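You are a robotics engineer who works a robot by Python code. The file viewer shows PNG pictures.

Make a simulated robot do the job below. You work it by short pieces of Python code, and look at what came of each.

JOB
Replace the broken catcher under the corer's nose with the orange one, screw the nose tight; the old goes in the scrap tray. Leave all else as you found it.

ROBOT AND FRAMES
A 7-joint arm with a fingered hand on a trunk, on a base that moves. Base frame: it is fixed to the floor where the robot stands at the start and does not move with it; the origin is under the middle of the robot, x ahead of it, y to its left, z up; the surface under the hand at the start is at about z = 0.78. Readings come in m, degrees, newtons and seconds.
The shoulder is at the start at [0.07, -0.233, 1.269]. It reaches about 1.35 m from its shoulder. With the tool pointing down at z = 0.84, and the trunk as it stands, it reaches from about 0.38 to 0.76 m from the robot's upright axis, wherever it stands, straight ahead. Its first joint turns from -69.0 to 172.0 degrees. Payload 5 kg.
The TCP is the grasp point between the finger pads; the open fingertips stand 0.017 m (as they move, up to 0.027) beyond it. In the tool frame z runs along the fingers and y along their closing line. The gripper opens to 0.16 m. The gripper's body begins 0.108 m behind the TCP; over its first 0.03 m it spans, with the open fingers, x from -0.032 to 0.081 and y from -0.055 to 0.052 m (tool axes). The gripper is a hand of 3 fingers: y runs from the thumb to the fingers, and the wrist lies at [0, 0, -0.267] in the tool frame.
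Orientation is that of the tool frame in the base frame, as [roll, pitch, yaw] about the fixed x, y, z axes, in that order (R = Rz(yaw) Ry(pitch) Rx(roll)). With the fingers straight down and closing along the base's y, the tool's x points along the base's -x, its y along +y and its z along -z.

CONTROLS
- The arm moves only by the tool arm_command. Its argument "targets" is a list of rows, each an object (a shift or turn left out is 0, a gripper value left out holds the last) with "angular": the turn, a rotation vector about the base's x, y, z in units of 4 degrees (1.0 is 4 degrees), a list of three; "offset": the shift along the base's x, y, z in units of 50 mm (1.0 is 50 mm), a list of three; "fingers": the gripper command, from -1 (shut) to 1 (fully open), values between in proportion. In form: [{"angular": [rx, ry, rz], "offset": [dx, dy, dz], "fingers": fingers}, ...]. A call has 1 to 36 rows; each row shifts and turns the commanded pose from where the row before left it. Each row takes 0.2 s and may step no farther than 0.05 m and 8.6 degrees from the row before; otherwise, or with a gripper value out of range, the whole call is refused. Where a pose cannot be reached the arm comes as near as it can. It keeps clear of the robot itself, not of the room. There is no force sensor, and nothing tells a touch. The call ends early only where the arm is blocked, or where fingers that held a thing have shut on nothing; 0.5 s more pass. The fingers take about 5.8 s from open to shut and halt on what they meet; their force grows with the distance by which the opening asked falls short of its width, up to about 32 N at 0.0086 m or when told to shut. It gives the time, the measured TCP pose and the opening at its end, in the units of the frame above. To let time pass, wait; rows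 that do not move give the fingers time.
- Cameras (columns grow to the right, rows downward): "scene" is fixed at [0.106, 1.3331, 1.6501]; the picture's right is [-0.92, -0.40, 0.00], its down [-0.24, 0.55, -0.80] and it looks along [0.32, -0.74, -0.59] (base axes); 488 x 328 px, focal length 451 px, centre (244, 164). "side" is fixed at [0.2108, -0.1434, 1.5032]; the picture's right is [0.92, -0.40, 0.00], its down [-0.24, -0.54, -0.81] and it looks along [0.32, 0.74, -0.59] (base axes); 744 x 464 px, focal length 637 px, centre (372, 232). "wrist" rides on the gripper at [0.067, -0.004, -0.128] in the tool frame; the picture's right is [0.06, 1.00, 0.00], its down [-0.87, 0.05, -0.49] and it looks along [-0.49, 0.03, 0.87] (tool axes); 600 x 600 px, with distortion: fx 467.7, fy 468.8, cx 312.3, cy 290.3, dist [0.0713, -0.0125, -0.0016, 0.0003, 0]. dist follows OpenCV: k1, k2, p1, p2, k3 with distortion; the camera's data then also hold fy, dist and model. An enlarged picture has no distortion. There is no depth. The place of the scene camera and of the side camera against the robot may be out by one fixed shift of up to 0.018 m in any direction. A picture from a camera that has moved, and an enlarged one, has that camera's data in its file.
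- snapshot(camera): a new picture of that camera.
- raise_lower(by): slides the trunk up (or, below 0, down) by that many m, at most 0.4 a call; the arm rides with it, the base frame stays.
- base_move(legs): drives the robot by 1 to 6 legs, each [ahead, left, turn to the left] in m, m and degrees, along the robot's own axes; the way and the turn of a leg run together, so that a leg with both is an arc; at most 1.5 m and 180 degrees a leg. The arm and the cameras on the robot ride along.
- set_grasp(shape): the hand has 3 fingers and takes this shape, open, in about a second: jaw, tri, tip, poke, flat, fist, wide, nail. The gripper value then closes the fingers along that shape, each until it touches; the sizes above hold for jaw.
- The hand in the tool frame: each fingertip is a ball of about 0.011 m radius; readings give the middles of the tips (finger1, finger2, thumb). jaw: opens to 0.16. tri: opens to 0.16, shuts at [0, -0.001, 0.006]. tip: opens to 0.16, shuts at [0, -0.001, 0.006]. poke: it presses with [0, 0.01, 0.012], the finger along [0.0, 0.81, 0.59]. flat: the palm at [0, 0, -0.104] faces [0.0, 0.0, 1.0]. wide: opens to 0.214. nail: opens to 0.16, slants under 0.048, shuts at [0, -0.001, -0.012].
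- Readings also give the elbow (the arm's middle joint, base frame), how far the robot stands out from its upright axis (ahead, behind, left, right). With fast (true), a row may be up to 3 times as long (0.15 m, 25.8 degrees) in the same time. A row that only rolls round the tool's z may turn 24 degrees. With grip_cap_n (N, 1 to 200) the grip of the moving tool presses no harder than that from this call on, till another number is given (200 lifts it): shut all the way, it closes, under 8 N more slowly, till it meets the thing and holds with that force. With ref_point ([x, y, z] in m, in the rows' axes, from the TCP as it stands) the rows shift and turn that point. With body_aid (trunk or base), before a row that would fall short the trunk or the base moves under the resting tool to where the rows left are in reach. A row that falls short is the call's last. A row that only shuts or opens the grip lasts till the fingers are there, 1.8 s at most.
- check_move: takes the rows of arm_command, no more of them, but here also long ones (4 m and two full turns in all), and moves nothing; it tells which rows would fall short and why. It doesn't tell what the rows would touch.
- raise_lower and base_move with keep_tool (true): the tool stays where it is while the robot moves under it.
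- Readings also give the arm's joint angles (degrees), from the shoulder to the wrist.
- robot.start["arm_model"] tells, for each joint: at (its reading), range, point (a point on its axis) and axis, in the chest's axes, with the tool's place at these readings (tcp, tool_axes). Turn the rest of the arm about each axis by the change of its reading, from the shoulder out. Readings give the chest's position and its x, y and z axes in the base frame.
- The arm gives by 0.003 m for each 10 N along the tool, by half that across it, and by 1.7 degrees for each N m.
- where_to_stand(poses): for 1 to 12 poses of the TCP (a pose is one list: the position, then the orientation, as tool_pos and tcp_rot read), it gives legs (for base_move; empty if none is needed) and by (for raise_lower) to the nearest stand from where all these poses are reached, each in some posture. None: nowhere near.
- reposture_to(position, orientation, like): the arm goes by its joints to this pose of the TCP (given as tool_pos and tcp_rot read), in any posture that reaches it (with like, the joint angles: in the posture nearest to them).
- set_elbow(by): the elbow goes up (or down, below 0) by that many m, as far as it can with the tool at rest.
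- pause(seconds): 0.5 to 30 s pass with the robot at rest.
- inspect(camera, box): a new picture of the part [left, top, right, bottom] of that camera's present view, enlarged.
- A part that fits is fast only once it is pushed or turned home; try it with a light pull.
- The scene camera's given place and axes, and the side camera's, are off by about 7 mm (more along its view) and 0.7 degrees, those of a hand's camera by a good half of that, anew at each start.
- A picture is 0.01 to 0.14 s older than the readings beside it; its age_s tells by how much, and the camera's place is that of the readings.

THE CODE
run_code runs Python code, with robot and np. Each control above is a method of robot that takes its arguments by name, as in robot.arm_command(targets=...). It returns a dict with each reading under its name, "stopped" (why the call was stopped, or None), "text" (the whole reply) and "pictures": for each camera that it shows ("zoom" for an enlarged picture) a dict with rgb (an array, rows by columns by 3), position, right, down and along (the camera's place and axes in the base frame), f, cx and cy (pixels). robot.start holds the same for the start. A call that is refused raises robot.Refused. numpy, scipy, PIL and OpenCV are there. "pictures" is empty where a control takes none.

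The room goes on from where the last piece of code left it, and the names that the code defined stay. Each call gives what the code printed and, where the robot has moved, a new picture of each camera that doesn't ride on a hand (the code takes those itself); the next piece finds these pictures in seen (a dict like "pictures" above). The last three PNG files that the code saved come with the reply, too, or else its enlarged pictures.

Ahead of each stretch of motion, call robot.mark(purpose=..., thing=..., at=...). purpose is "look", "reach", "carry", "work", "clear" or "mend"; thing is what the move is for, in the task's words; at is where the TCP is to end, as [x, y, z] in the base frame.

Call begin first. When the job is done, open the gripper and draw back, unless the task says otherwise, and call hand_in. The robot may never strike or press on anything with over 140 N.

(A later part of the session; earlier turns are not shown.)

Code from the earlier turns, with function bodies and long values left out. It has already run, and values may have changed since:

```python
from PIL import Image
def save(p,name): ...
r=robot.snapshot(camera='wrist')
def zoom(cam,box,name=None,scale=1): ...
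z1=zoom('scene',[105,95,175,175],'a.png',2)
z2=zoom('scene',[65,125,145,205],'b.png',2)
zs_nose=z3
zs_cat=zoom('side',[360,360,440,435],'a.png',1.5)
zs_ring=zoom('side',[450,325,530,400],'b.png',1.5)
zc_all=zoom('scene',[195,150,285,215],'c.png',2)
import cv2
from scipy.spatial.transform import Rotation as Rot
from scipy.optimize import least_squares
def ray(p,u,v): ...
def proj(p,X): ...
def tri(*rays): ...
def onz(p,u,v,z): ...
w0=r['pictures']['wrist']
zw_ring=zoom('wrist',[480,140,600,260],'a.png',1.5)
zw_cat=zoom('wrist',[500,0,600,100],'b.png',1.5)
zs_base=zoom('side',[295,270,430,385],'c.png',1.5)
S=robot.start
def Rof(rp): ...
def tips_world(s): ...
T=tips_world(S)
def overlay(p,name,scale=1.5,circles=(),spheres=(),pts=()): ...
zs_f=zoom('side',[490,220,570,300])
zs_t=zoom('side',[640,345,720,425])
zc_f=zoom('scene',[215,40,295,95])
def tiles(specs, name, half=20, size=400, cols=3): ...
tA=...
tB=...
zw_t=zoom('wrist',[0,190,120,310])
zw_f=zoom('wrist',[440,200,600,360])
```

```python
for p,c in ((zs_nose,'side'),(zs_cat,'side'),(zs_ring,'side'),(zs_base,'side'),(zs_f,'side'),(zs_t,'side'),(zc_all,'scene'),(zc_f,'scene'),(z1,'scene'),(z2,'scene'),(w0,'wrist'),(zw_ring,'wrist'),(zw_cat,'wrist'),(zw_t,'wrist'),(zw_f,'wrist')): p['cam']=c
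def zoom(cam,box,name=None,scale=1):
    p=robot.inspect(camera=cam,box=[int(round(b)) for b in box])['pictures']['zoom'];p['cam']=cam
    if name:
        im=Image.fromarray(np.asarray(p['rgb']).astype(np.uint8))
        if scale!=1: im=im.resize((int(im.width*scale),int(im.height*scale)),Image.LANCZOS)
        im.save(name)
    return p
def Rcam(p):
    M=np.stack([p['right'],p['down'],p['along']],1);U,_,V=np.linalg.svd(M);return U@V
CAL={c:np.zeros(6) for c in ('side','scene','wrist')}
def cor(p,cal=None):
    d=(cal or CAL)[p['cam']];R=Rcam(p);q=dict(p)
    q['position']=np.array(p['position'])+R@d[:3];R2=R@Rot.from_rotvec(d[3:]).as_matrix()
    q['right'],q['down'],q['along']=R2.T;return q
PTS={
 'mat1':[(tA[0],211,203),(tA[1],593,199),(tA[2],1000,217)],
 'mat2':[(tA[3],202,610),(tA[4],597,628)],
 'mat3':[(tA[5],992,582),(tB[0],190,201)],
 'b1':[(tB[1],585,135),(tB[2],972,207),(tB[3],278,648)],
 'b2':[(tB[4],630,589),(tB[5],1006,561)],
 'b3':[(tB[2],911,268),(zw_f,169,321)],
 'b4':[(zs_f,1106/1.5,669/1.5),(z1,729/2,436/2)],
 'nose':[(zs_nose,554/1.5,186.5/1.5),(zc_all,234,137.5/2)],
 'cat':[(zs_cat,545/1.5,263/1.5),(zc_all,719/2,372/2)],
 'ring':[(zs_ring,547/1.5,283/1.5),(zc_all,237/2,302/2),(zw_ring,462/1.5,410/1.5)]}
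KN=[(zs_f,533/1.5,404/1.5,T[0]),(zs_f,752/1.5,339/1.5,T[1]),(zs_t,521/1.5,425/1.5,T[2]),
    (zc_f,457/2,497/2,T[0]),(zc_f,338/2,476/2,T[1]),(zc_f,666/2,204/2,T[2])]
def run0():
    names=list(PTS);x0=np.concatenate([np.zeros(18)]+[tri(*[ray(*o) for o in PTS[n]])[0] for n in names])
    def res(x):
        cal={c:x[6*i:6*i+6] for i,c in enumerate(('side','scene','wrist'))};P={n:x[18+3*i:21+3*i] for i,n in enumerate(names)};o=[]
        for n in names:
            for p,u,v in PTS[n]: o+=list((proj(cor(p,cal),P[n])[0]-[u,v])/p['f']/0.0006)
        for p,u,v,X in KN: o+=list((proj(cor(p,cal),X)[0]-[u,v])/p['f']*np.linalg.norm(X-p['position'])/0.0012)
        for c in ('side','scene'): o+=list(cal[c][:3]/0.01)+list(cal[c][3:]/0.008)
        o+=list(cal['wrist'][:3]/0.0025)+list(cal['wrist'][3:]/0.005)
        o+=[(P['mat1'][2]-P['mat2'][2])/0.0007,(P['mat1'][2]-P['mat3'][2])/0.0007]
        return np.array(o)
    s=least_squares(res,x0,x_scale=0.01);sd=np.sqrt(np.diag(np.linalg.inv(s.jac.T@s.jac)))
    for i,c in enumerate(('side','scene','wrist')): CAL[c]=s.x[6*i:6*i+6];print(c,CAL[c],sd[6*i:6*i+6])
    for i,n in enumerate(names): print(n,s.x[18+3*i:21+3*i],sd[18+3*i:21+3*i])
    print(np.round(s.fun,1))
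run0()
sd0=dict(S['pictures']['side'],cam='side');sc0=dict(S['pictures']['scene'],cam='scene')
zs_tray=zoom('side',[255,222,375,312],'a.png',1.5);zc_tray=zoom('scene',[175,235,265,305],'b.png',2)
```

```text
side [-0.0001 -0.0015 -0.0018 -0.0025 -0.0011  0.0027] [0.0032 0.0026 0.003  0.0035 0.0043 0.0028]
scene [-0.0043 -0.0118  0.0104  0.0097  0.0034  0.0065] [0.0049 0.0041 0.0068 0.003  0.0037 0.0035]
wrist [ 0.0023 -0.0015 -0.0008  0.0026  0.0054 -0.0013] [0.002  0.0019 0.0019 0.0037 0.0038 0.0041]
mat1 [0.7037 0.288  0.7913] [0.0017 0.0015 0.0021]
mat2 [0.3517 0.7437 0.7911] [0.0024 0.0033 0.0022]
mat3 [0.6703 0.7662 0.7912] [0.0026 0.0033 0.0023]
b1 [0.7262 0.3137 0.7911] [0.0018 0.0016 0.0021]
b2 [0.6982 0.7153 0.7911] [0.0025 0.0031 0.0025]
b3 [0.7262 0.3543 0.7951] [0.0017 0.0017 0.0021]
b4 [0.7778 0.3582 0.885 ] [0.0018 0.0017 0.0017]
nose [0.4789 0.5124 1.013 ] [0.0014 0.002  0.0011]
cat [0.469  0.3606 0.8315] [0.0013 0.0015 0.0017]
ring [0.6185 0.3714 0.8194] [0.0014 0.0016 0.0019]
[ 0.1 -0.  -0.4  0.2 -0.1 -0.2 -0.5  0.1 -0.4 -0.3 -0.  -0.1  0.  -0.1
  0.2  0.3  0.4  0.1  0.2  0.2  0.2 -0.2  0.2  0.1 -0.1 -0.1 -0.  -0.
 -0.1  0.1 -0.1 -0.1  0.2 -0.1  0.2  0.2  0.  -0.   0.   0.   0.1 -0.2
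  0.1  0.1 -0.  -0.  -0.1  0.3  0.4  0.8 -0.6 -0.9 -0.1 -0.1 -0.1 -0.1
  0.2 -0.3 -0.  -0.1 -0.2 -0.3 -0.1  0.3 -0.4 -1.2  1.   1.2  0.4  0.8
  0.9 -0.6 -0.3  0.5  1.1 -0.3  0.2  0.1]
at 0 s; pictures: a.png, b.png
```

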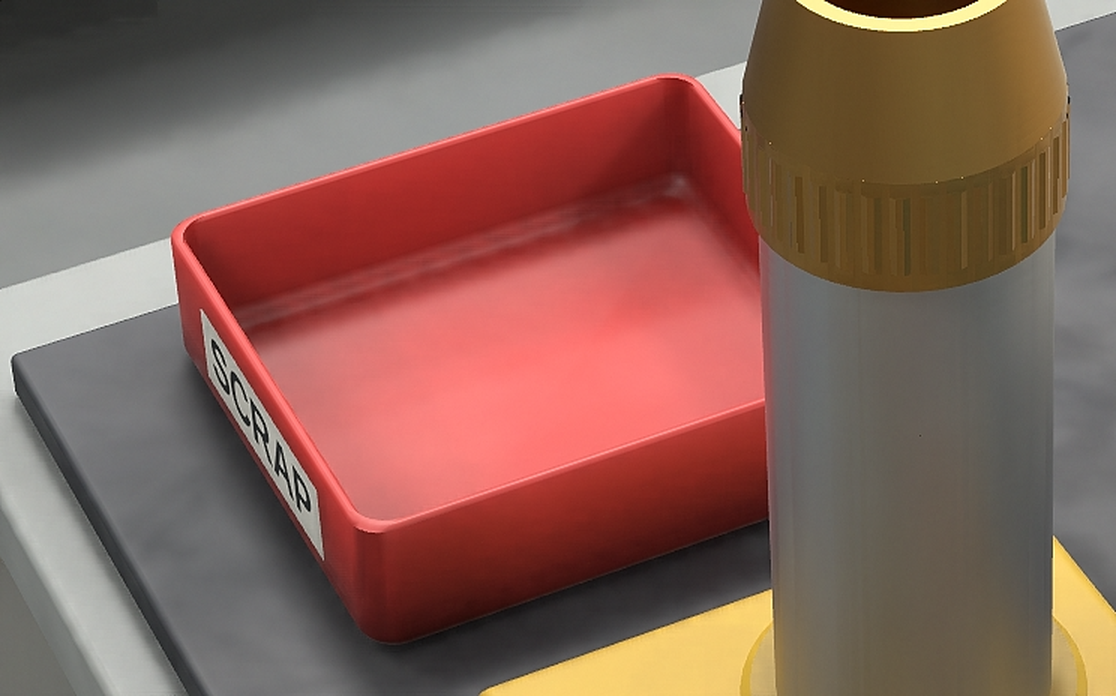

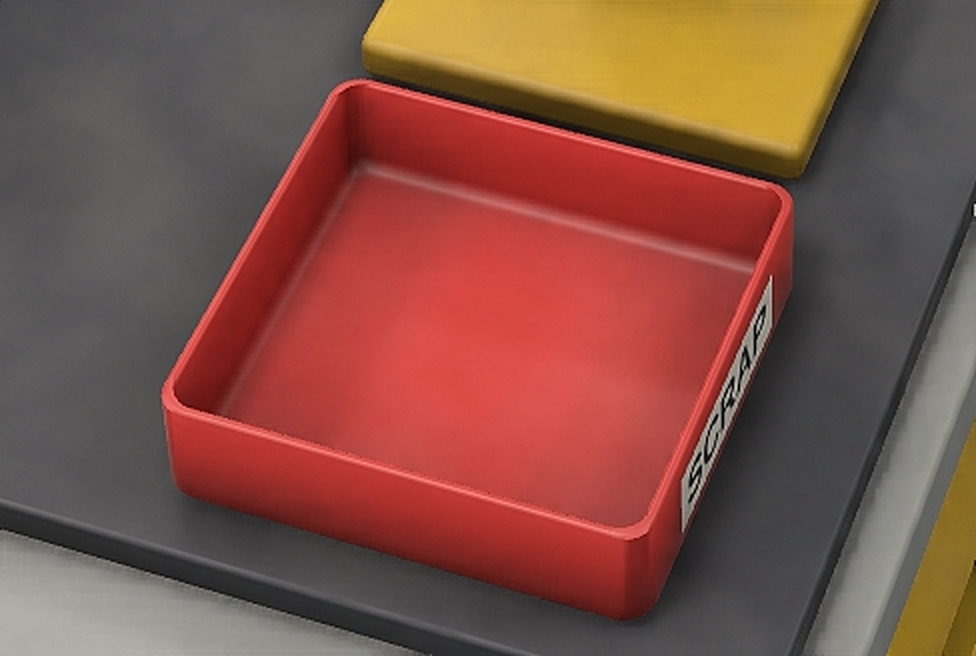

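```python
def circ_from(p,sc,c,left,right,front):
    # horizontal circle round vertical axis c: radius from silhouette width, z from its nearest point
    q=cor(p);rs=[]
    for u,v in (left,right):
        o,d=ray(q,u/sc,v/sc);n=np.array([-d[1],d[0]]);n/=np.linalg.norm(n);rs.append((np.array(c)-o[:2])@n)
    rr=abs(rs[0]-rs[1])/2;o,d=ray(q,front[0]/sc,front[1]/sc);h=np.linalg.norm(d[:2]);t=((np.array(c)-o[:2])@d[:2]/h-rr)/h
    return round(rr,4),round(o[2]+t*d[2],4),round(sum(rs)/2,4)
C=np.array([0.4789,0.5124]);K=np.array([0.469,0.3606]);G=np.array([0.6185,0.3714])
print('top',circ_from(zs_nose,1.5,C,(409,187),(699,187),(555,270)))
print('knurl top',circ_from(zs_nose,1.5,C,(374,335),(740,335),(557,442)))
print('nose bottom',circ_from(zs_nose,1.5,C,(377,460),(740,460),(559,563)))
print('barrel',circ_from(zs_nose,1.5,C,(394,560),(725,560),(559,563)))
print('cat top',circ_from(zs_cat,1.5,K,(379,263),(711,263),(545,396)))
print('cat collar bottom',circ_from(zs_cat,1.5,K,(379,318),(709,318),(544,450)))
print('holder top',circ_from(zs_cat,1.5,K,(358,320),(729,320),(544,468)))
print('holder bottom',circ_from(zs_cat,1.5,K,(357,445),(720,445),(540,591)))
print('ring',circ_from(zs_ring,1.5,G,(372,268),(723,305),(535,412)),circ_from(zs_ring,1.5,G,(357,385),(702,430),(520,534)))
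for a,b in (((178,228),(643,533)),((686,76),(168,402)),((365,528),(786,188))):
    print(tri(ray(cor(zs_tray),a[0]/1.5,a[1]/1.5),ray(cor(zc_tray),b[0]/2,b[1]/2)))
print(onz(cor(zc_tray),345/2,84/2,0.826))
for P in ([[0.479,0.512,0.965,180,0,180],[0.479,0.512,1.08,180,0,180],[0.469,0.361,0.83,180,0,180],[0.61,0.5,0.81,180,0,180]],[[0.46,0.67,0.83,180,0,180]],[[0.46,0.67,0.83,180,0,-90]]):
    print(robot.where_to_stand(poses=P)['text'])
```

```text
top (np.float64(0.0225), np.float64(1.0131), np.float64(-0.0))
knurl top (np.float64(0.029), np.float64(0.985), np.float64(0.0))
nose bottom (np.float64(0.0292), np.float64(0.9613), np.float64(-0.0001))
barrel (np.float64(0.027), np.float64(0.9595), np.float64(-0.0002))
cat top (np.float64(0.0239), np.float64(0.8316), np.float64(-0.0001))
cat collar bottom (np.float64(0.024), np.float64(0.8199), np.float64(0.0))
holder top (np.float64(0.027), np.float64(0.8197), np.float64(-0.0001))
holder bottom (np.float64(0.0269), np.float64(0.7918), np.float64(-0.0002))
ring (np.float64(0.0268), np.float64(0.8192), np.float64(-0.0001)) (np.float64(0.0269), np.float64(0.7918), np.float64(0.0))
(array([0.3904, 0.7286, 0.8264]), [0.0004, 0.0004])
(array([0.5153, 0.7375, 0.8255]), [0.0005, 0.0005])
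(array([0.3988, 0.6142, 0.8273]), [0.001, 0.001])
[0.5235 0.6246 0.826 ]
legs: [[0.0, 0.0, 15.0]]
by: 0.0
legs: [[0.0, 0.15, 0.0], [0.0, 0.0, 15.0]]
by: 0.0
legs: [[0.0, 0.15, 0.0], [0.0, 0.0, 15.0]]
by: 0.0
at 0 s; pictures: scene, side
```

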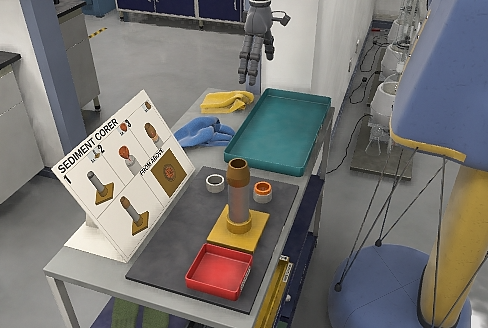

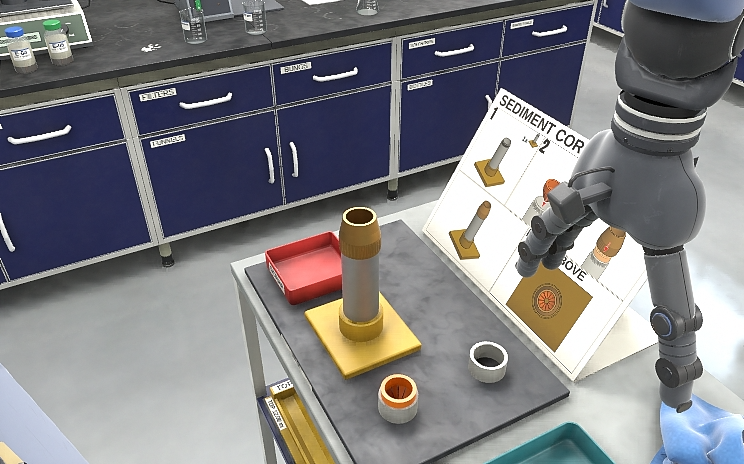

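```python
AM=S['arm_model'];q0=np.array(AM['at']);RNG=np.array(AM['range'])
def fk(q):
    R=np.eye(3);t=np.zeros(3);pts=[]
    for i in range(7):
        a=np.array(AM['axis'][i]);a/=np.linalg.norm(a);p=np.array(AM['point'][i]);pts.append(R@p+t)
        Ri=Rot.from_rotvec(a*np.radians(q[i]-q0[i])).as_matrix();t=R@(p-Ri@p)+t;R=R@Ri
    return R@np.array(AM['tcp'])+t,R@np.array(AM['tool_axes']).T,np.array(pts)
def ik(P,R,qi):
    def res(q):
        p,Rq,_=fk(q);return np.concatenate([(p-P)*1000,Rot.from_matrix(Rq@R.T).as_rotvec()*300,(q-qi)*0.01])
    s=least_squares(res,np.clip(qi,RNG[:,0]+1,RNG[:,1]-1),bounds=(RNG[:,0],RNG[:,1]));return s.x,np.linalg.norm(s.fun[:6])
def segd(a,b,c,d):
    t=np.linspace(0,1,40)[:,None];A=a+(b-a)*t;B=c+(d-c)*t;return np.min(np.linalg.norm(A[:,None]-B[None],axis=2))
camS=np.array([0.2108,-0.1434,1.5032])
for dy,th in ((0.25,0),(0.35,0),(0.45,0),(0.55,0)):
    ch=np.array([0.0045,dy,1.2685]);Rb=Rof([0,0,th]);q=q0.copy();print('dy',dy)
    for nm,P in (('above',[0.479,0.512,1.06]),('nose',[0.479,0.512,0.978]),('park',[0.61,0.5,0.81]),('tray',[0.457,0.676,0.83]),('cat',[0.469,0.361,0.833])):
        q,e=ik(Rb.T@(np.array(P)-ch),Rb.T@Rof([180,0,180]),q);pts=fk(q)[2]@Rb.T+ch
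        print('  ',nm,np.round(q),round(e,1),'elbow',pts[3].round(2),'view clear',round(min(segd(pts[1],pts[3],camS,np.array(P)),segd(pts[3],pts[5],camS,np.array(P))),3))
zoom('scene',[230,160,420,328],'a.png',2);zoom('side',[170,240,400,464],'b.png',1.5)
print(onz(cor(sc0),326,305,0.05),onz(cor(sd0),231,264,0.783),onz(cor(sc0),334,108,0.783))
```

```text
dy 0.25
   above [ 134.   -8. -111.  114.  -47.   29.  125.] 0.0 elbow [0.48 0.13 1.64] view clear 0.067
   nose [ 128.  -11. -115.  114.  -46.   22.  126.] 0.0 elbow [0.51 0.16 1.59] view clear 0.069
   park [ 114.  -14. -131.   99.  -41.   17.  112.] 0.0 elbow [0.57 0.19 1.46] view clear 0.079
   tray [  90.  -23. -100.   88.  -80.    0.  111.] 0.0 elbow [0.57 0.27 1.26] view clear 0.013
   cat [  91.    8. -102.  124.  -79.   -6.  116.] 0.0 elbow [ 0.63 -0.02  1.27] view clear 0.025
dy 0.35
   above [ 135.    1. -114.  124.  -47.   26.  123.] 0.0 elbow [0.48 0.14 1.66] view clear 0.109
   nose [ 129.   -2. -118.  124.  -45.   18.  124.] 0.0 elbow [0.52 0.18 1.61] view clear 0.113
   park [ 114.   -5. -133.  108.  -41.   11.  109.] 0.0 elbow [0.59 0.2  1.48] view clear 0.127
   tray [ 114.  -22. -120.  106.  -47.   12.  126.] 0.0 elbow [0.54 0.36 1.47] view clear 0.11
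   cat [ 118.    5. -134.  133.  -42.   -3.  116.] 0.0 elbow [0.58 0.1  1.51] view clear 0.122
dy 0.45
   above [ 137.   10. -118.  132.  -46.   24.  119.] 0.0 elbow [0.46 0.15 1.67] view clear 0.153
   nose [ 130.    7. -122.  132.  -45.   14.  120.] 0.0 elbow [0.51 0.18 1.62] view clear 0.159
   park [ 115.    4. -135.  115.  -41.    7.  103.] 0.0 elbow [0.59 0.21 1.48] view clear 0.174
   tray [ 114.  -13. -122.  116.  -47.    6.  125.] 0.0 elbow [0.57 0.38 1.48] view clear 0.154
   cat [ 118.   16. -139.  138.  -43.   -7.  107.] 0.0 elbow [0.56 0.09 1.51] view clear 0.166
dy 0.55
   above [ 139.   20. -123.  138.  -48.   22.  112.] 0.0 elbow [0.44 0.15 1.67] view clear 0.194
   nose [ 131.   17. -127.  138.  -47.   11.  113.] 0.0 elbow [0.49 0.18 1.62] view clear 0.2
   park [ 115.   14. -139.  120.  -43.    3.   96.] 0.0 elbow [0.58 0.21 1.48] view clear 0.197
   tray [ 114.   -4. -125.  126.  -47.    1.  123.] 0.0 elbow [0.59 0.39 1.48] view clear 0.199
   cat [ 120.   29. -145.  141.  -44.   -9.   95.] 0.0 elbow [0.52 0.07 1.5 ] view clear 0.172
[0.2706 0.0874 0.05  ] [0.3348 0.7744 0.783 ] [ 0.4099 -0.2713  0.783 ]
at 0 s; pictures: a.png, b.png
```

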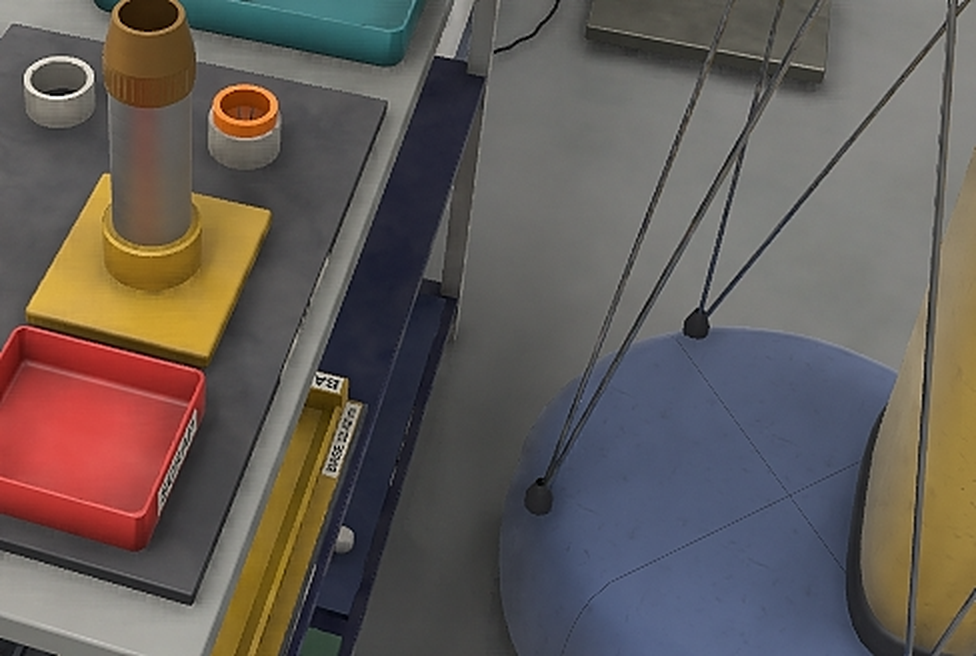

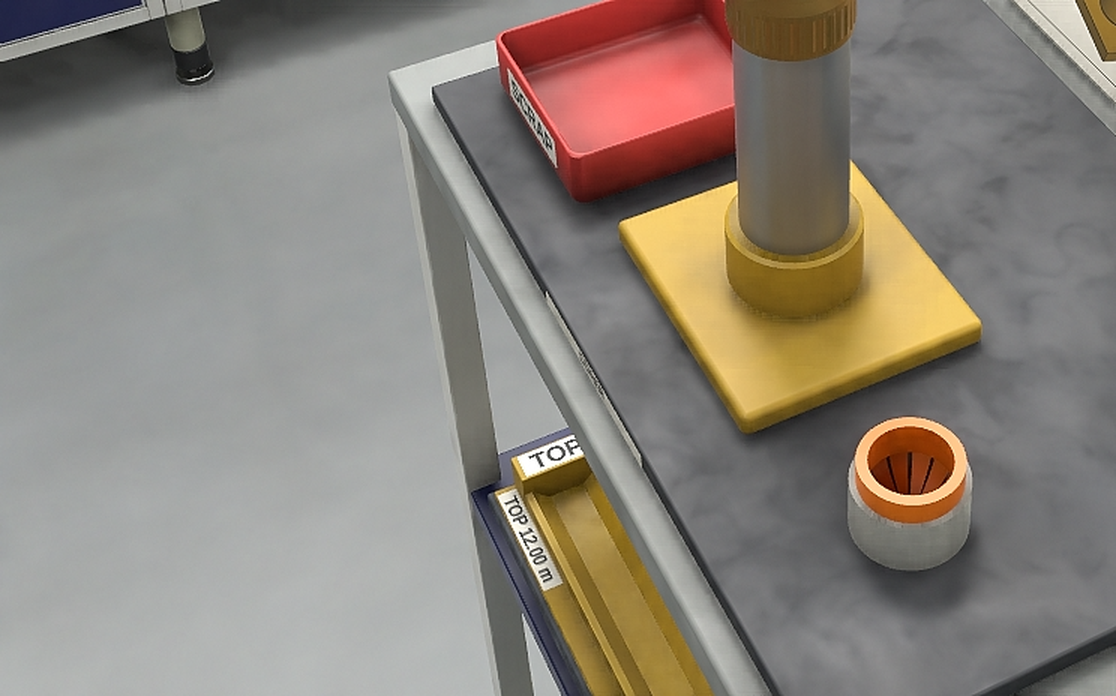

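```python
robot.mark(purpose='reach',thing="corer's nose",at=[0.526,0.577,1.106])
st=robot.base_move(legs=[[-0.04,0.42,0]]);print(st['text'])
def snap(cam,name=None):
    p=robot.snapshot(camera=cam)['pictures'][cam];p['cam']=cam
    if name: save(p,name)
    return p
w1=snap('wrist','a.png')
```

```text
time: 2.8
tool_pos: [0.5267, 0.5801, 1.1065]
tcp_rot: [179.8, 0.0, 180.0]
finger_gap: 0.1601
shape: jaw
fingertips: [[0.015, 0.0902, 0.0062], [-0.0147, 0.0902, 0.0064], [0.0003, -0.0908, 0.0055]]
joint angles: [137.1, 2.8, -116.8, 114.7, -48.3, 33.3, 113.0]
elbow: [0.4251, 0.1986, 1.6667]
trunk travel left (down, up): [-0.659, 0.281]
robot x, y, heading: [-0.0376, 0.4271, 0.1]
stands out: [0.629, 0.28, 0.28, 0.326]
chest position: [-0.0349, 0.4216, 1.2678]
chest axes: [[1.0, 0.0002, -0.004], [-0.0002, 1.0, 0.0022], [0.004, -0.0022, 1.0]]
at 3 s; pictures: scene, side, a.png
```

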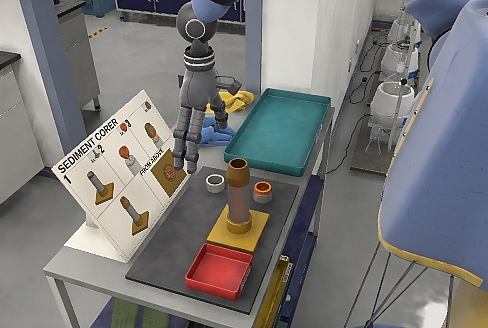

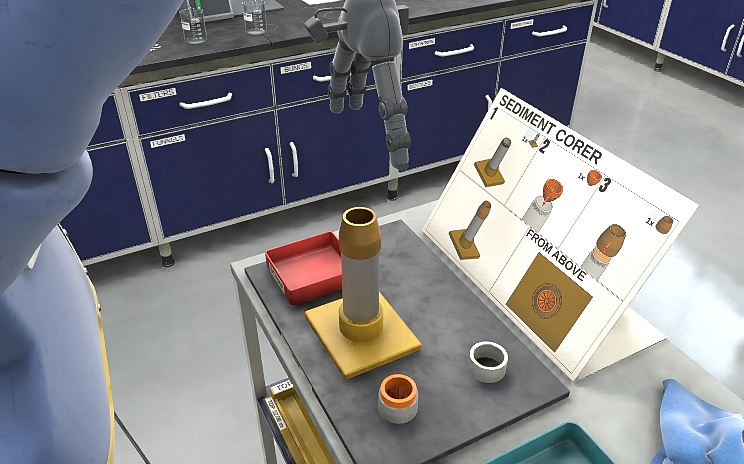

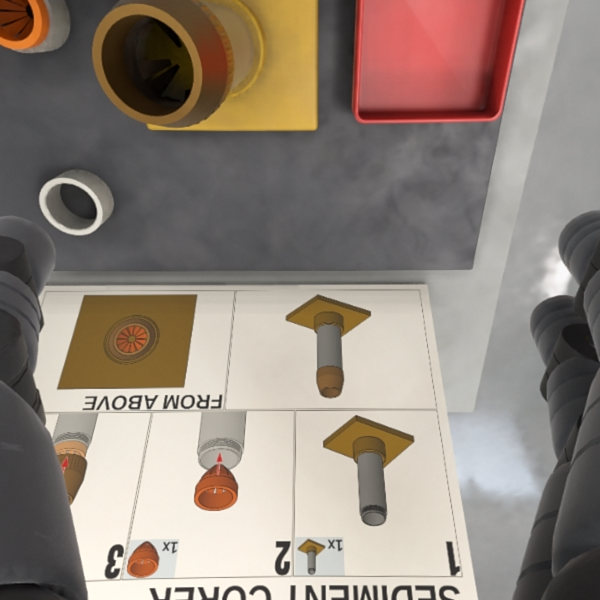

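```python
S1=st;T1=tips_world(S1)
zw1_nose=zoom('wrist',[85,0,245,140],'a.png',1.5)
zw1_ring=zoom('wrist',[25,155,125,250])
zw1_cat=zoom('wrist',[0,0,100,100])
tC=tiles([('wrist',472,269),('wrist',421,290),('wrist',84,295),('wrist',58,388),('wrist',436,410),('wrist',461,575),('side',503,94),('side',692,205),('side',467,167)],'b.png')
tD=tiles([('scene',54,167),('scene',145,97),('scene',91,212),('side',555,351),('side',506,305),('wrist',197,295),('scene',170,197),('side',537,255),('wrist',184,387)],'c.png')
```

```text
at 3 s; pictures: a.png, b.png, c.png
```

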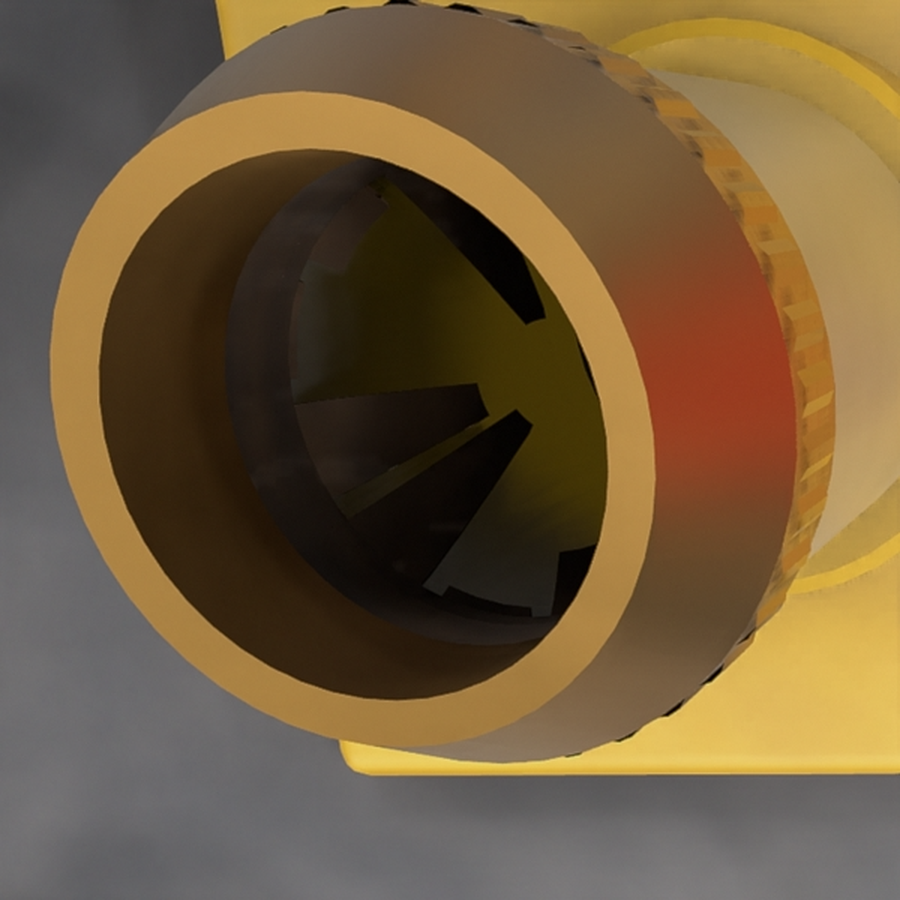

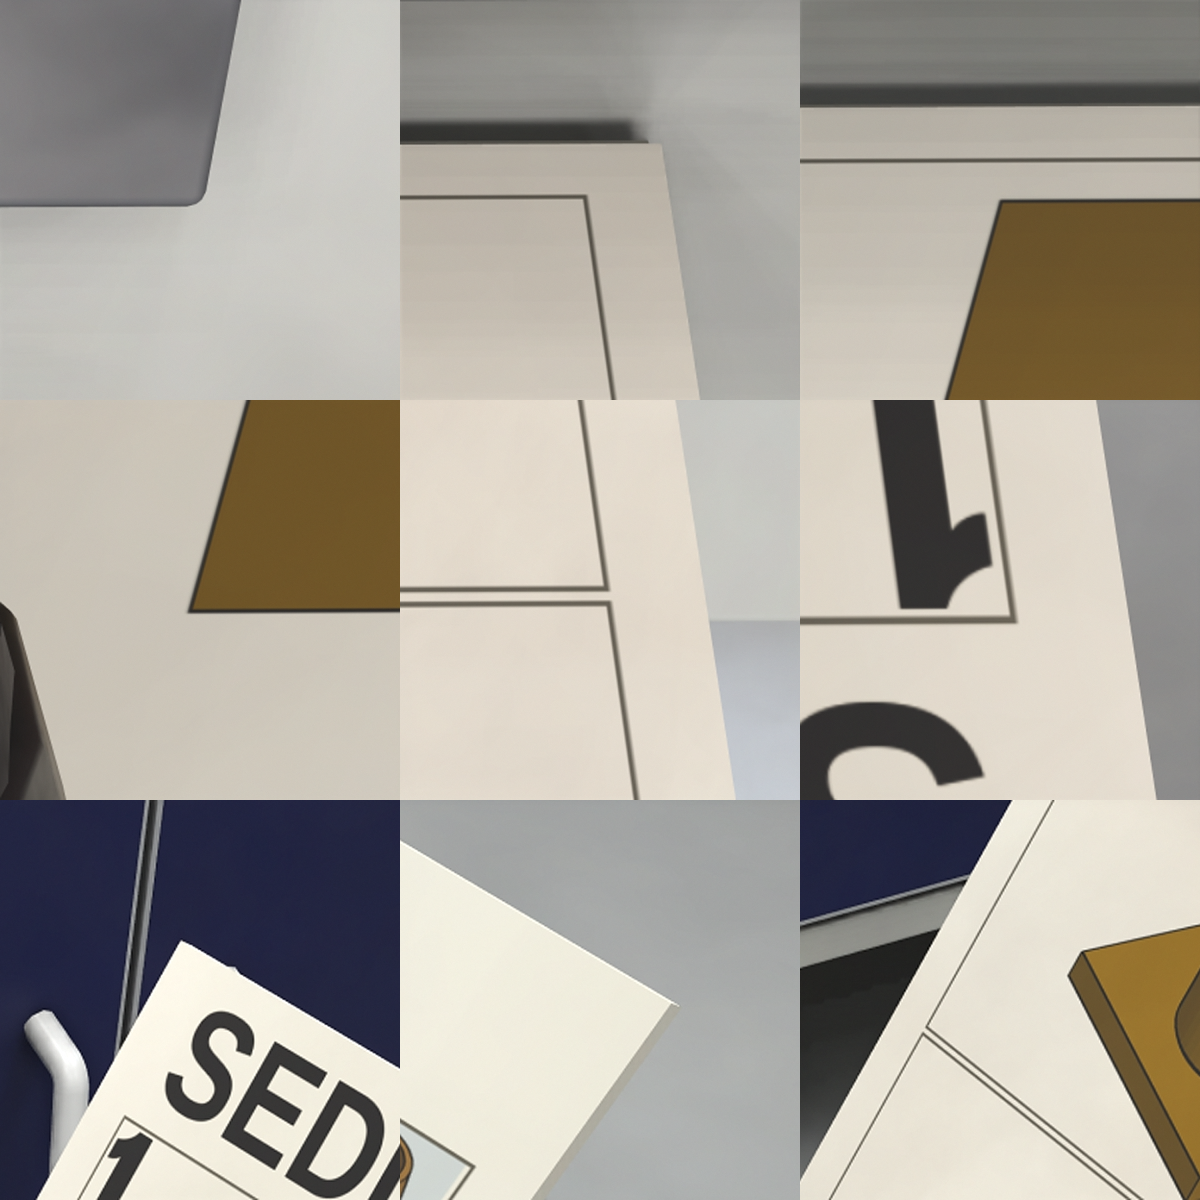

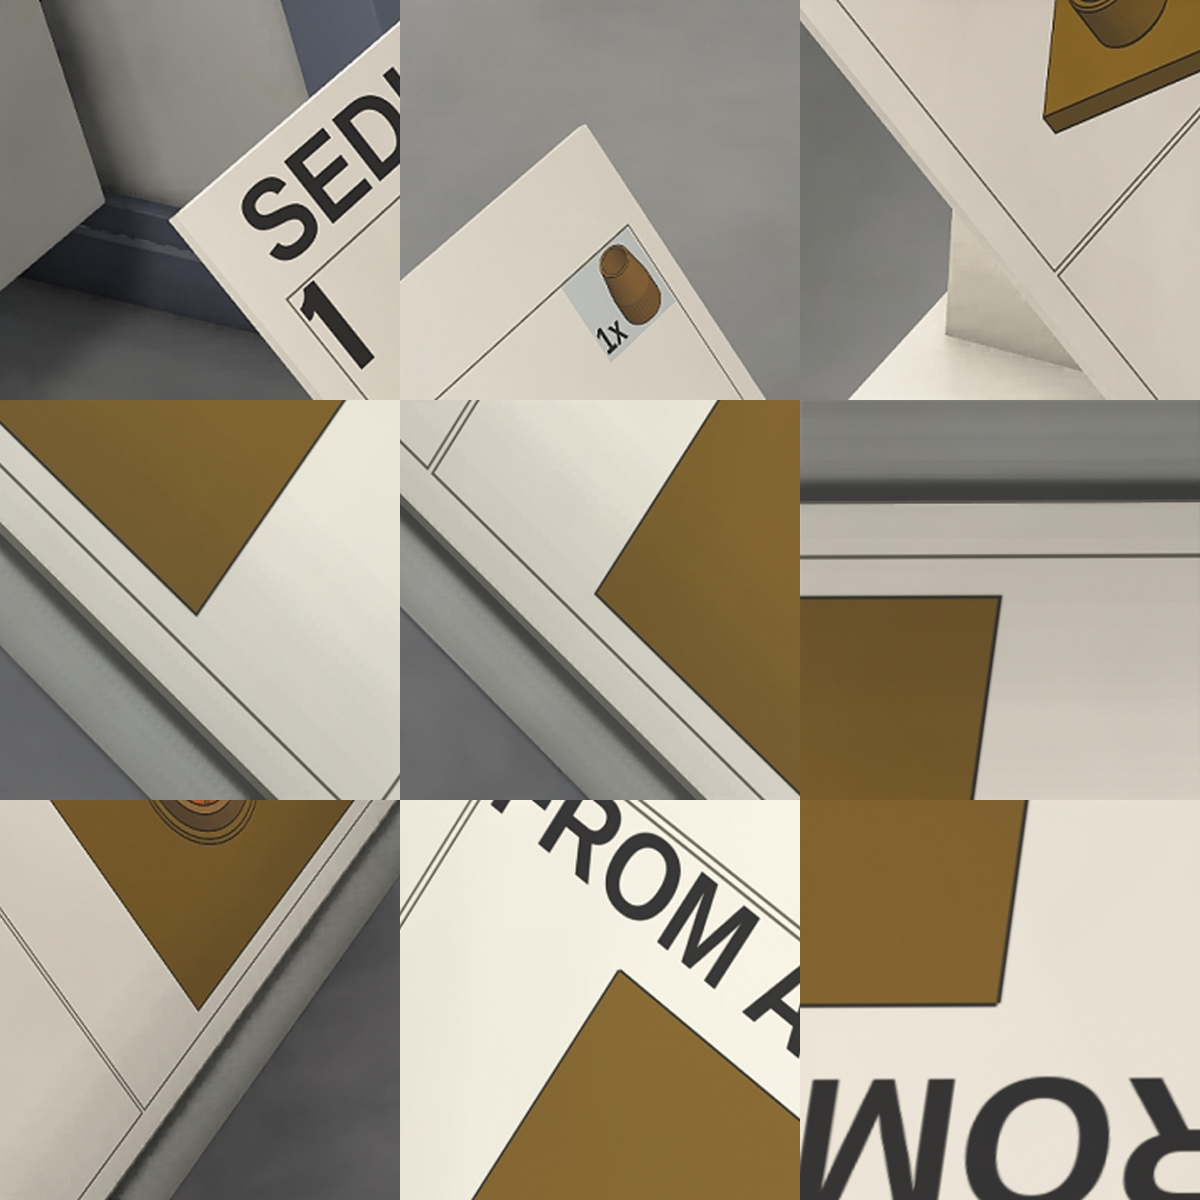

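```python
zs1_f=zoom('side',[320,70,420,180]); overlay(cor(zs1_f),'a.png',2,spheres=[(t,0.011) for t in T1])
zc1_f=zoom('scene',[160,120,240,180]); overlay(cor(zc1_f),'b.png',2,spheres=[(t,0.011) for t in T1])
zoom('side',[510,160,690,300],'c.png',1.5);
```

```text
at 3 s; pictures: a.png, b.png, c.png
```

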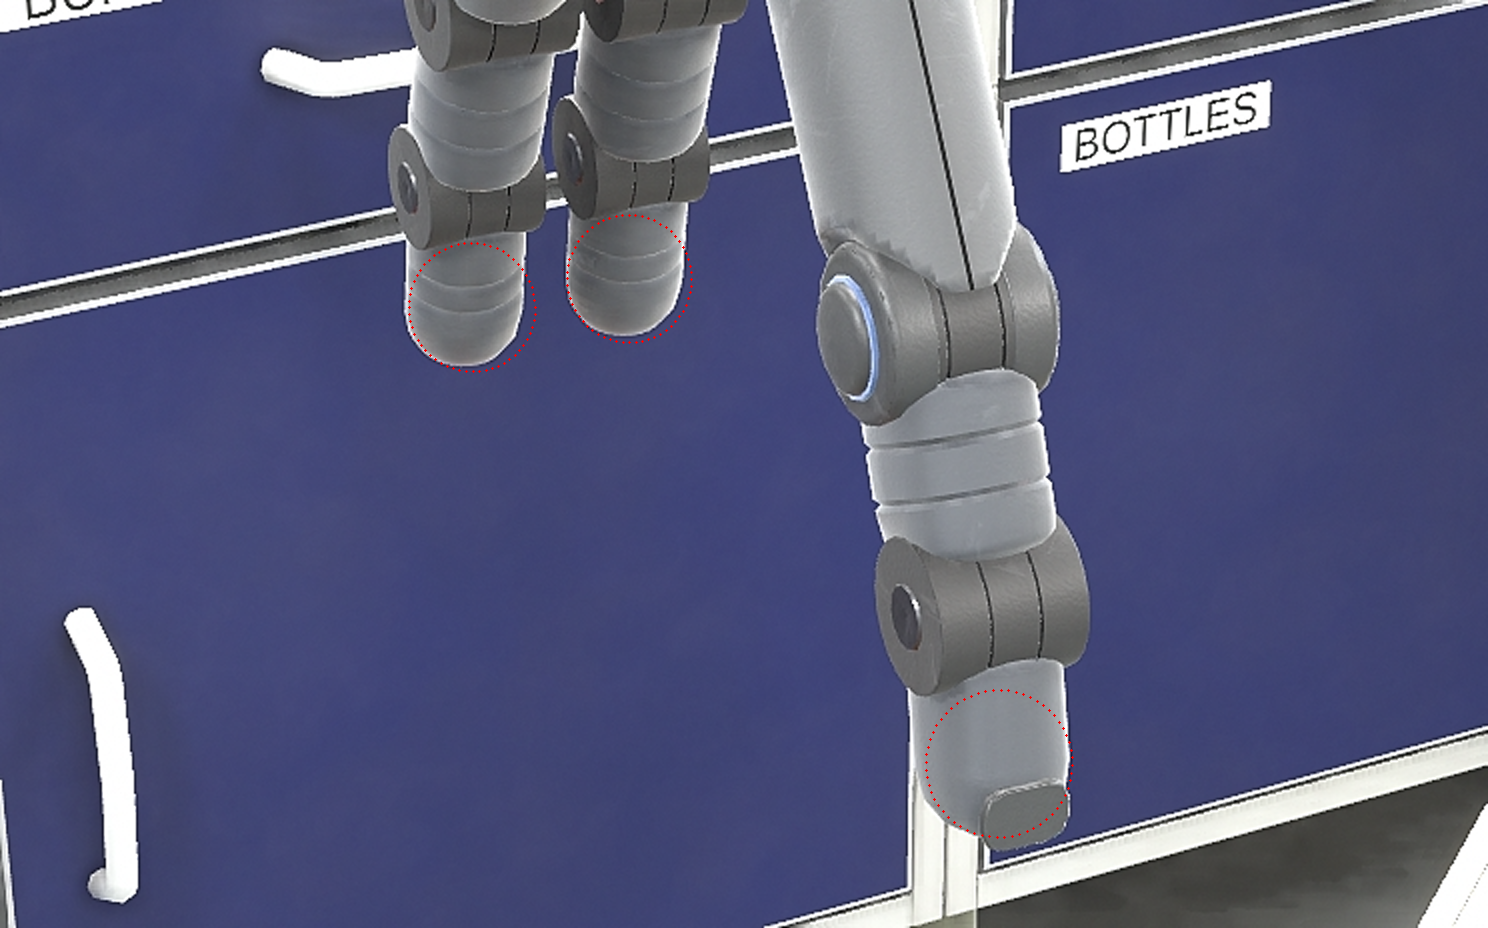

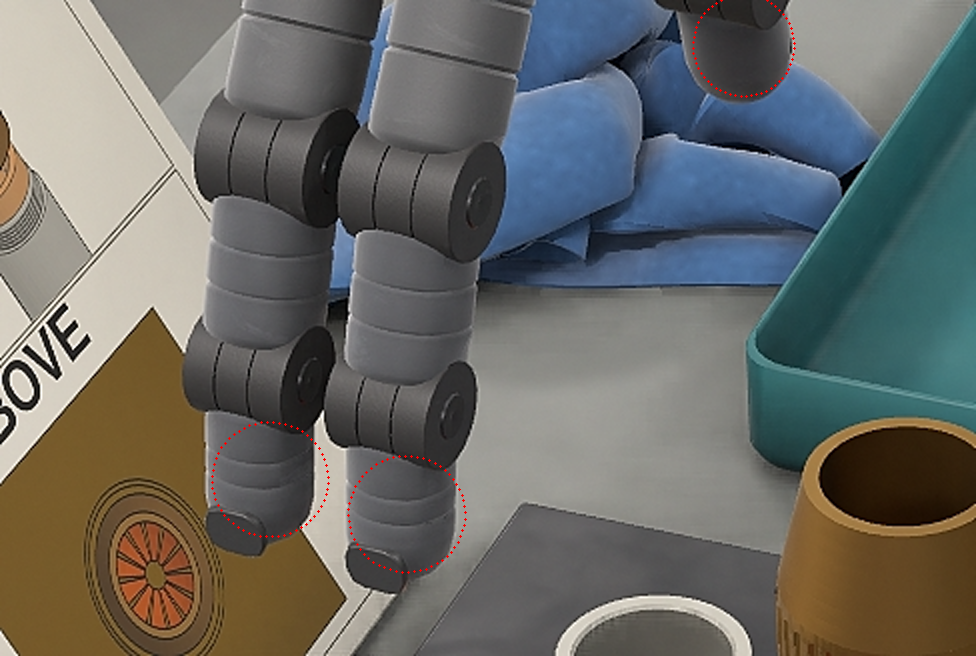

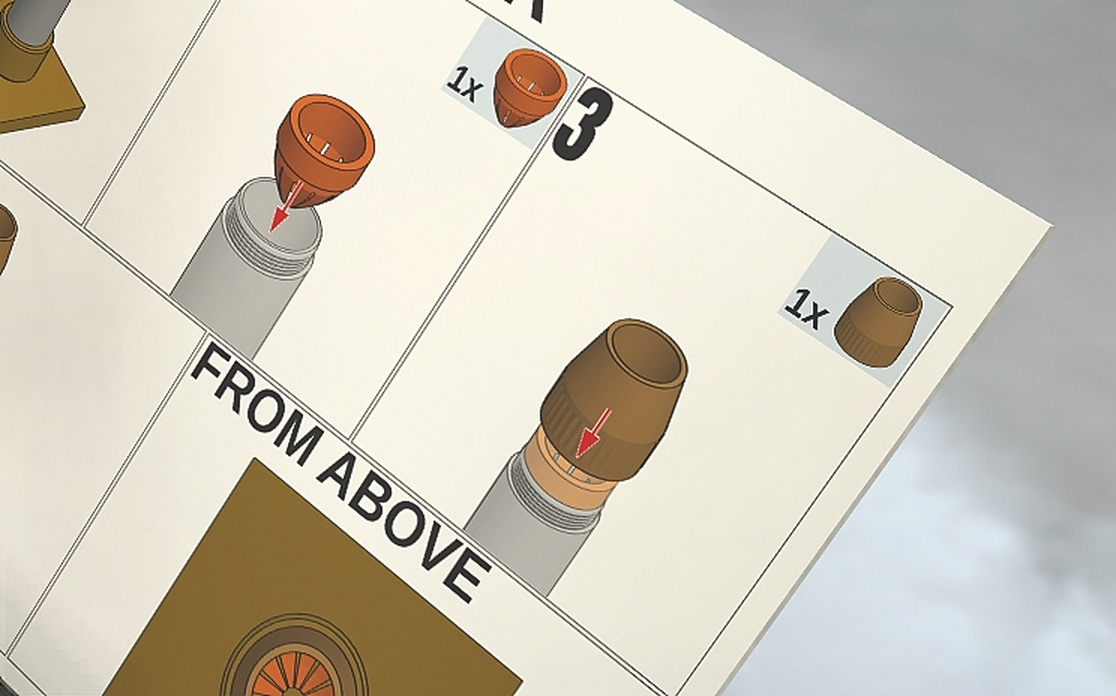

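```python
from scipy.ndimage import map_coordinates, gaussian_filter
PTS['mat3'].append((tC[0],203,206));PTS['b2'].append((tC[1],586,197));PTS['b3']+= [(tC[2],1001,201),(tD[3],197,614)]
PTS['b4'].append((tC[3],190,611))
PTS['b5']=[(tC[4],608,596),(tC[8],925,1030),(tD[2],1057,273)]
PTS['b6']=[(tC[5],1014,621),(tC[6],125,1117),(tD[0],287,300)]
PTS['b7']=[(tC[7],474,1166),(tD[1],629,225)]
PTS['b8']=[(tD[4],595,593),(tD[5],1000,596),(tD[6],199,1010)]
PTS['b9']=[(tD[7],620,970),(tD[8],998,1004),(zc1_f,153/2,308/2)]
for n in ('nose','cat','ring'): PTS.pop(n,None)
KN+=[(zs1_f,464/2,305/2,T1[0]),(zs1_f,625/2,275/2,T1[1]),(zs1_f,994/2,762/2,T1[2]),(zc1_f,401/2,518/2,T1[0]),(zc1_f,260/2,484/2,T1[1]),(zc1_f,739/2,49/2,T1[2])]
def edges(p,c,a0=0,a1=360,n=60,win=8,iters=2,thr=3):
    # edge points near the picture of horizontal circle c=(x,y,z,r); the circle is refitted in this picture on the way
    im=np.asarray(p['rgb']).astype(float);im=np.stack([gaussian_filter(im[...,k],1.0) for k in range(3)],-1);q=cor(p);c=np.array(c,float)
    a=np.radians(np.linspace(a0,a1,n,endpoint=False))
    for it in range(iters):
        f=lambda rr:proj(q,np.stack([c[0]+rr*np.cos(a),c[1]+rr*np.sin(a),c[2]+0*a],1))
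        P=f(c[3]);N=f(c[3]*1.01)-P;N/=np.linalg.norm(N,axis=1)[:,None];w=win if it==0 else 3;ts=np.arange(-w,w+.01,0.25);E=[]
        for P_,N_ in zip(P,N):
            xy=P_+ts[:,None]*N_
            if xy.min()<2 or xy[:,0].max()>im.shape[1]-3 or xy[:,1].max()>im.shape[0]-3: continue
            v=np.stack([map_coordinates(im[...,k],[xy[:,1]-0.5,xy[:,0]-0.5],order=1) for k in range(3)],-1)
            g=gaussian_filter(np.linalg.norm(np.gradient(v,0.25,axis=0),axis=1),2);i=np.argmax(g)
            if g[i]>thr and 0<i<len(ts)-1: E.append(xy[i])
        E=np.array(E);W=np.array([onz(q,u,v,c[2]) for u,v in E])[:,:2]
        s=least_squares(lambda x:np.linalg.norm(W-x[:2],axis=1)-x[2],c[[0,1,3]],loss='cauchy',f_scale=0.0002,x_scale=0.001);c[[0,1,3]]=s.x
    ok=np.abs(s.fun)<max(0.00012,3*np.median(np.abs(s.fun)));return E[ok],c,float(np.std(s.fun[ok]))
CIR={}
def addc(name,p,uv,z,rr,**k):
    X=onz(cor(p),uv[0],uv[1],z) if len(uv)==2 else uv
    E,c,e=edges(p,[X[0],X[1],z,rr],**k);print(name,p['cam'],c,len(E),round(e*1000,3))
    CIR.setdefault(name,{'c':c.copy(),'obs':[]})['obs'].append((p,E));return c
addc('nose',zs_nose,(554/1.5,186.5/1.5),1.013,0.0225,win=4);addc('nose',zc_all,(234,137.5/2),1.013,0.0225,win=2)
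c=addc('nose',zw1_nose,(353/1.5,418/1.5),1.013,0.0225,win=14)
addc('nosei',zs_nose,(554/1.5,186.5/1.5),1.013,0.019,win=4);addc('nosei',zw1_nose,c[:3],1.013,0.019,win=10)
addc('cat',zs_cat,(545/1.5,263/1.5),0.8316,0.024,win=4);addc('cat',zc_all,(719/2,372/2),0.8316,0.024,win=2)
addc('cat',zw1_cat,(0.469,0.3606,0),0.8316,0.024,win=12)
addc('ring',zs_ring,(547/1.5,283/1.5),0.8196,0.027,win=4);addc('ring',zc_all,(237/2,302/2),0.8196,0.027,win=2);addc('ring',zw_ring,(462/1.5,410/1.5),0.8196,0.027,win=8);addc('ring',zw1_ring,(0.6185,0.3714,0),0.8196,0.027,win=10)
def fix(p): return {k:v for k,v in p.items() if k!='rgb'}
def run1(verbose=True):
    pn=list(PTS);cn=list(CIR);key=lambda p:tuple(np.round(np.concatenate([p['position'],p['right']]),4))
    wk=sorted({key(o[0]) for n in pn for o in PTS[n] if o[0]['cam']=='wrist'}|{key(o[0]) for n in cn for o in CIR[n]['obs'] if o[0]['cam']=='wrist'})
    cams=('side','scene','wrist')
    x0=np.concatenate([CAL[c] for c in cams]+[tri(*[ray(cor(o[0]),*o[1:]) for o in PTS[n]])[0] for n in pn]+[CIR[n]['c'] for n in cn]+[np.zeros(6*len(wk))])
    i1=18+3*len(pn);i2=i1+4*len(cn)
    def res(x):
        cal={c:x[6*i:6*i+6] for i,c in enumerate(cams)};o=[]
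        def cc(p):
            if p['cam']=='wrist':
                j=i2+6*wk.index(key(p));return cor(p,{'wrist':cal['wrist']+x[j:j+6]})
            return cor(p,cal)
        P={n:x[18+3*i:21+3*i] for i,n in enumerate(pn)};Cc={n:x[i1+4*i:i1+4*i+4] for i,n in enumerate(cn)}
        for n in pn:
            for p,u,v in PTS[n]: o+=list((proj(cc(p),P[n])[0]-[u,v])/p['f']/(0.0006 if n[:3]=='mat' else 0.00025))
        for n in cn:
            c=Cc[n]
            for p,E in CIR[n]['obs']:
                q=cc(p);D=np.outer((E[:,0]-p['cx'])/p['f'],q['right'])+np.outer((E[:,1]-p['cy'])/p['f'],q['down'])+q['along']
                W=q['position']+D*((c[2]-q['position'][2])/D[:,2])[:,None]
                o+=list((np.linalg.norm(W[:,:2]-c[:2],axis=1)-c[3])/np.linalg.norm(c[:3]-q['position'])/0.0007)
        for p,u,v,X in KN: o+=list((proj(cc(p),X)[0]-[u,v])/p['f']*np.linalg.norm(X-p['position'])/0.001)
        for c in ('side','scene'): o+=list(cal[c][:3]/0.01)+list(cal[c][3:]/0.008)
        o+=list(cal['wrist'][:3]/0.0025)+list(cal['wrist'][3:]/0.005)
        o+=list((x[i2:].reshape(-1,6)/np.array([.0003]*3+[.0012]*3)).ravel())
        o+=[(P['mat1'][2]-P['mat2'][2])/0.0005,(P['mat1'][2]-P['mat3'][2])/0.0005,(P['b1'][2]-P['b2'][2])/0.0002,(P['b6'][2]-P['b7'][2])/0.0002]
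        return np.array(o)
    s=least_squares(res,x0,x_scale=0.01,method='lm');sd=np.sqrt(np.diag(np.linalg.inv(s.jac.T@s.jac)))
    for i,c in enumerate(cams): CAL[c]=s.x[6*i:6*i+6];print(c,CAL[c],sd[6*i:6*i+6])
    print('mat',s.x[18:21])
    for i,n in enumerate(cn): CIR[n]['c']=s.x[i1+4*i:i1+4*i+4];print(n,CIR[n]['c'],sd[i1+4*i:i1+4*i+4])
    print(s.x[i2:].reshape(-1,6));print('rms',np.sqrt(np.mean(s.fun**2)),'max',np.abs(s.fun).max())
run1()
overlay(cor(zw1_cat),'a.png',1,circles=[CIR['cat']['c']],pts=CIR['cat']['obs'][-1][1]);overlay(cor(zw1_ring),'b.png',1,circles=[CIR['ring']['c']],pts=CIR['ring']['obs'][-1][1])
```

```text
nose side [0.4789 0.5125 1.013  0.0226] 60 0.054
nose scene [0.4792 0.5119 1.013  0.0226] 49 0.036
nose wrist [0.4785 0.5125 1.013  0.0222] 58 0.021
nosei side [0.4789 0.5125 1.013  0.0189] 60 0.047
nosei wrist [0.4785 0.5125 1.013  0.0187] 60 0.022
cat side [0.4691 0.3608 0.8316 0.024 ] 57 0.038
cat scene [0.4691 0.3608 0.8316 0.0241] 40 0.029
cat wrist [0.4686 0.3632 0.8316 0.0236] 13 0.027
ring side [0.6185 0.3715 0.8196 0.027 ] 60 0.043
ring scene [0.6186 0.3714 0.8196 0.0271] 38 0.018
ring wrist [0.6193 0.3714 0.8196 0.0269] 60 0.035
ring wrist [0.6164 0.3738 0.8196 0.0267] 58 0.038
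side [-0.0192 -0.0111 -0.0096 -0.0171  0.0187  0.0051] [0.0011 0.0011 0.0011 0.0012 0.0014 0.0014]
scene [ 0.012  -0.0382 -0.0243 -0.0128 -0.0087 -0.0105] [0.0016 0.0012 0.0019 0.001  0.0014 0.0015]
wrist [-0.0057 -0.0099 -0.0022 -0.0136  0.0105  0.0039] [0.0006 0.0005 0.0005 0.002  0.0012 0.0013]
mat [0.7095 0.2854 0.7763]
nose [0.4751 0.508  1.0133 0.0219] [0.0004 0.0005 0.0004 0.    ]
nosei [0.475  0.508  1.0135 0.0184] [0.0004 0.0005 0.0004 0.    ]
cat [0.4671 0.3594 0.8251 0.0247] [0.0006 0.0005 0.0006 0.0001]
ring [0.6197 0.3681 0.8109 0.0273] [0.0006 0.0005 0.0006 0.    ]
[[ 0.0001  0.0003 -0.0001 -0.0039  0.0045  0.002 ]
 [-0.0001 -0.0005  0.0001  0.0031 -0.0039 -0.0018]]
rms 7.498303089436175 max 132.36278928208174
at 3 s; pictures: a.png, b.png
```

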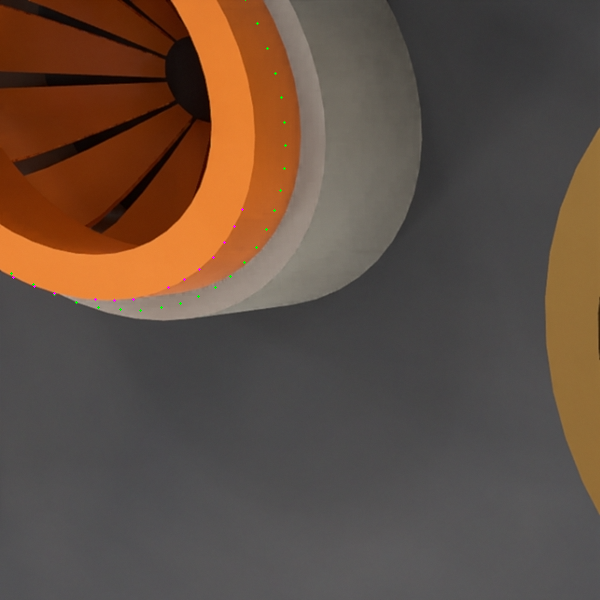

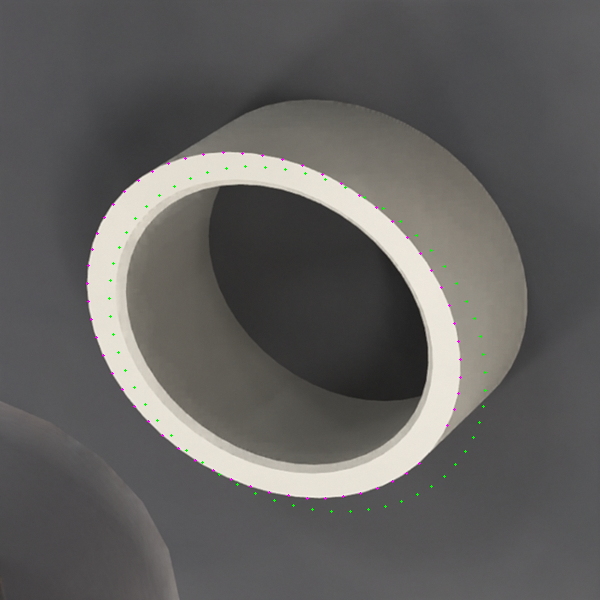

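```python
PTS['b4'].append(PTS['b9'].pop());run1()
```

```text
side [-0.0003 -0.0021 -0.0007 -0.0037 -0.0001  0.0021] [0.0011 0.001  0.0011 0.0012 0.0014 0.0014]
scene [-0.001  -0.014   0.0136  0.0086  0.0009  0.0066] [0.0015 0.0011 0.0018 0.001  0.0014 0.0015]
wrist [ 0.0021 -0.001  -0.0035 -0.0001  0.0033 -0.0046] [0.0006 0.0005 0.0005 0.0019 0.0012 0.0013]
mat [0.7041 0.2875 0.7915]
nose [0.4789 0.5109 1.0135 0.0225] [0.0004 0.0005 0.0004 0.    ]
nosei [0.4789 0.5109 1.0135 0.0189] [0.0004 0.0005 0.0004 0.    ]
cat [0.4695 0.3601 0.832  0.024 ] [0.0006 0.0004 0.0006 0.0001]
ring [0.6188 0.3707 0.82   0.027 ] [0.0006 0.0005 0.0006 0.    ]
[[ 0.      0.0002 -0.0001 -0.001  -0.0001  0.0009]
 [ 0.     -0.0002  0.      0.001   0.0003 -0.0012]]
rms 0.19817866225126385 max 1.395695393795277
at 3 s; pictures: none, as the robot has not moved
```

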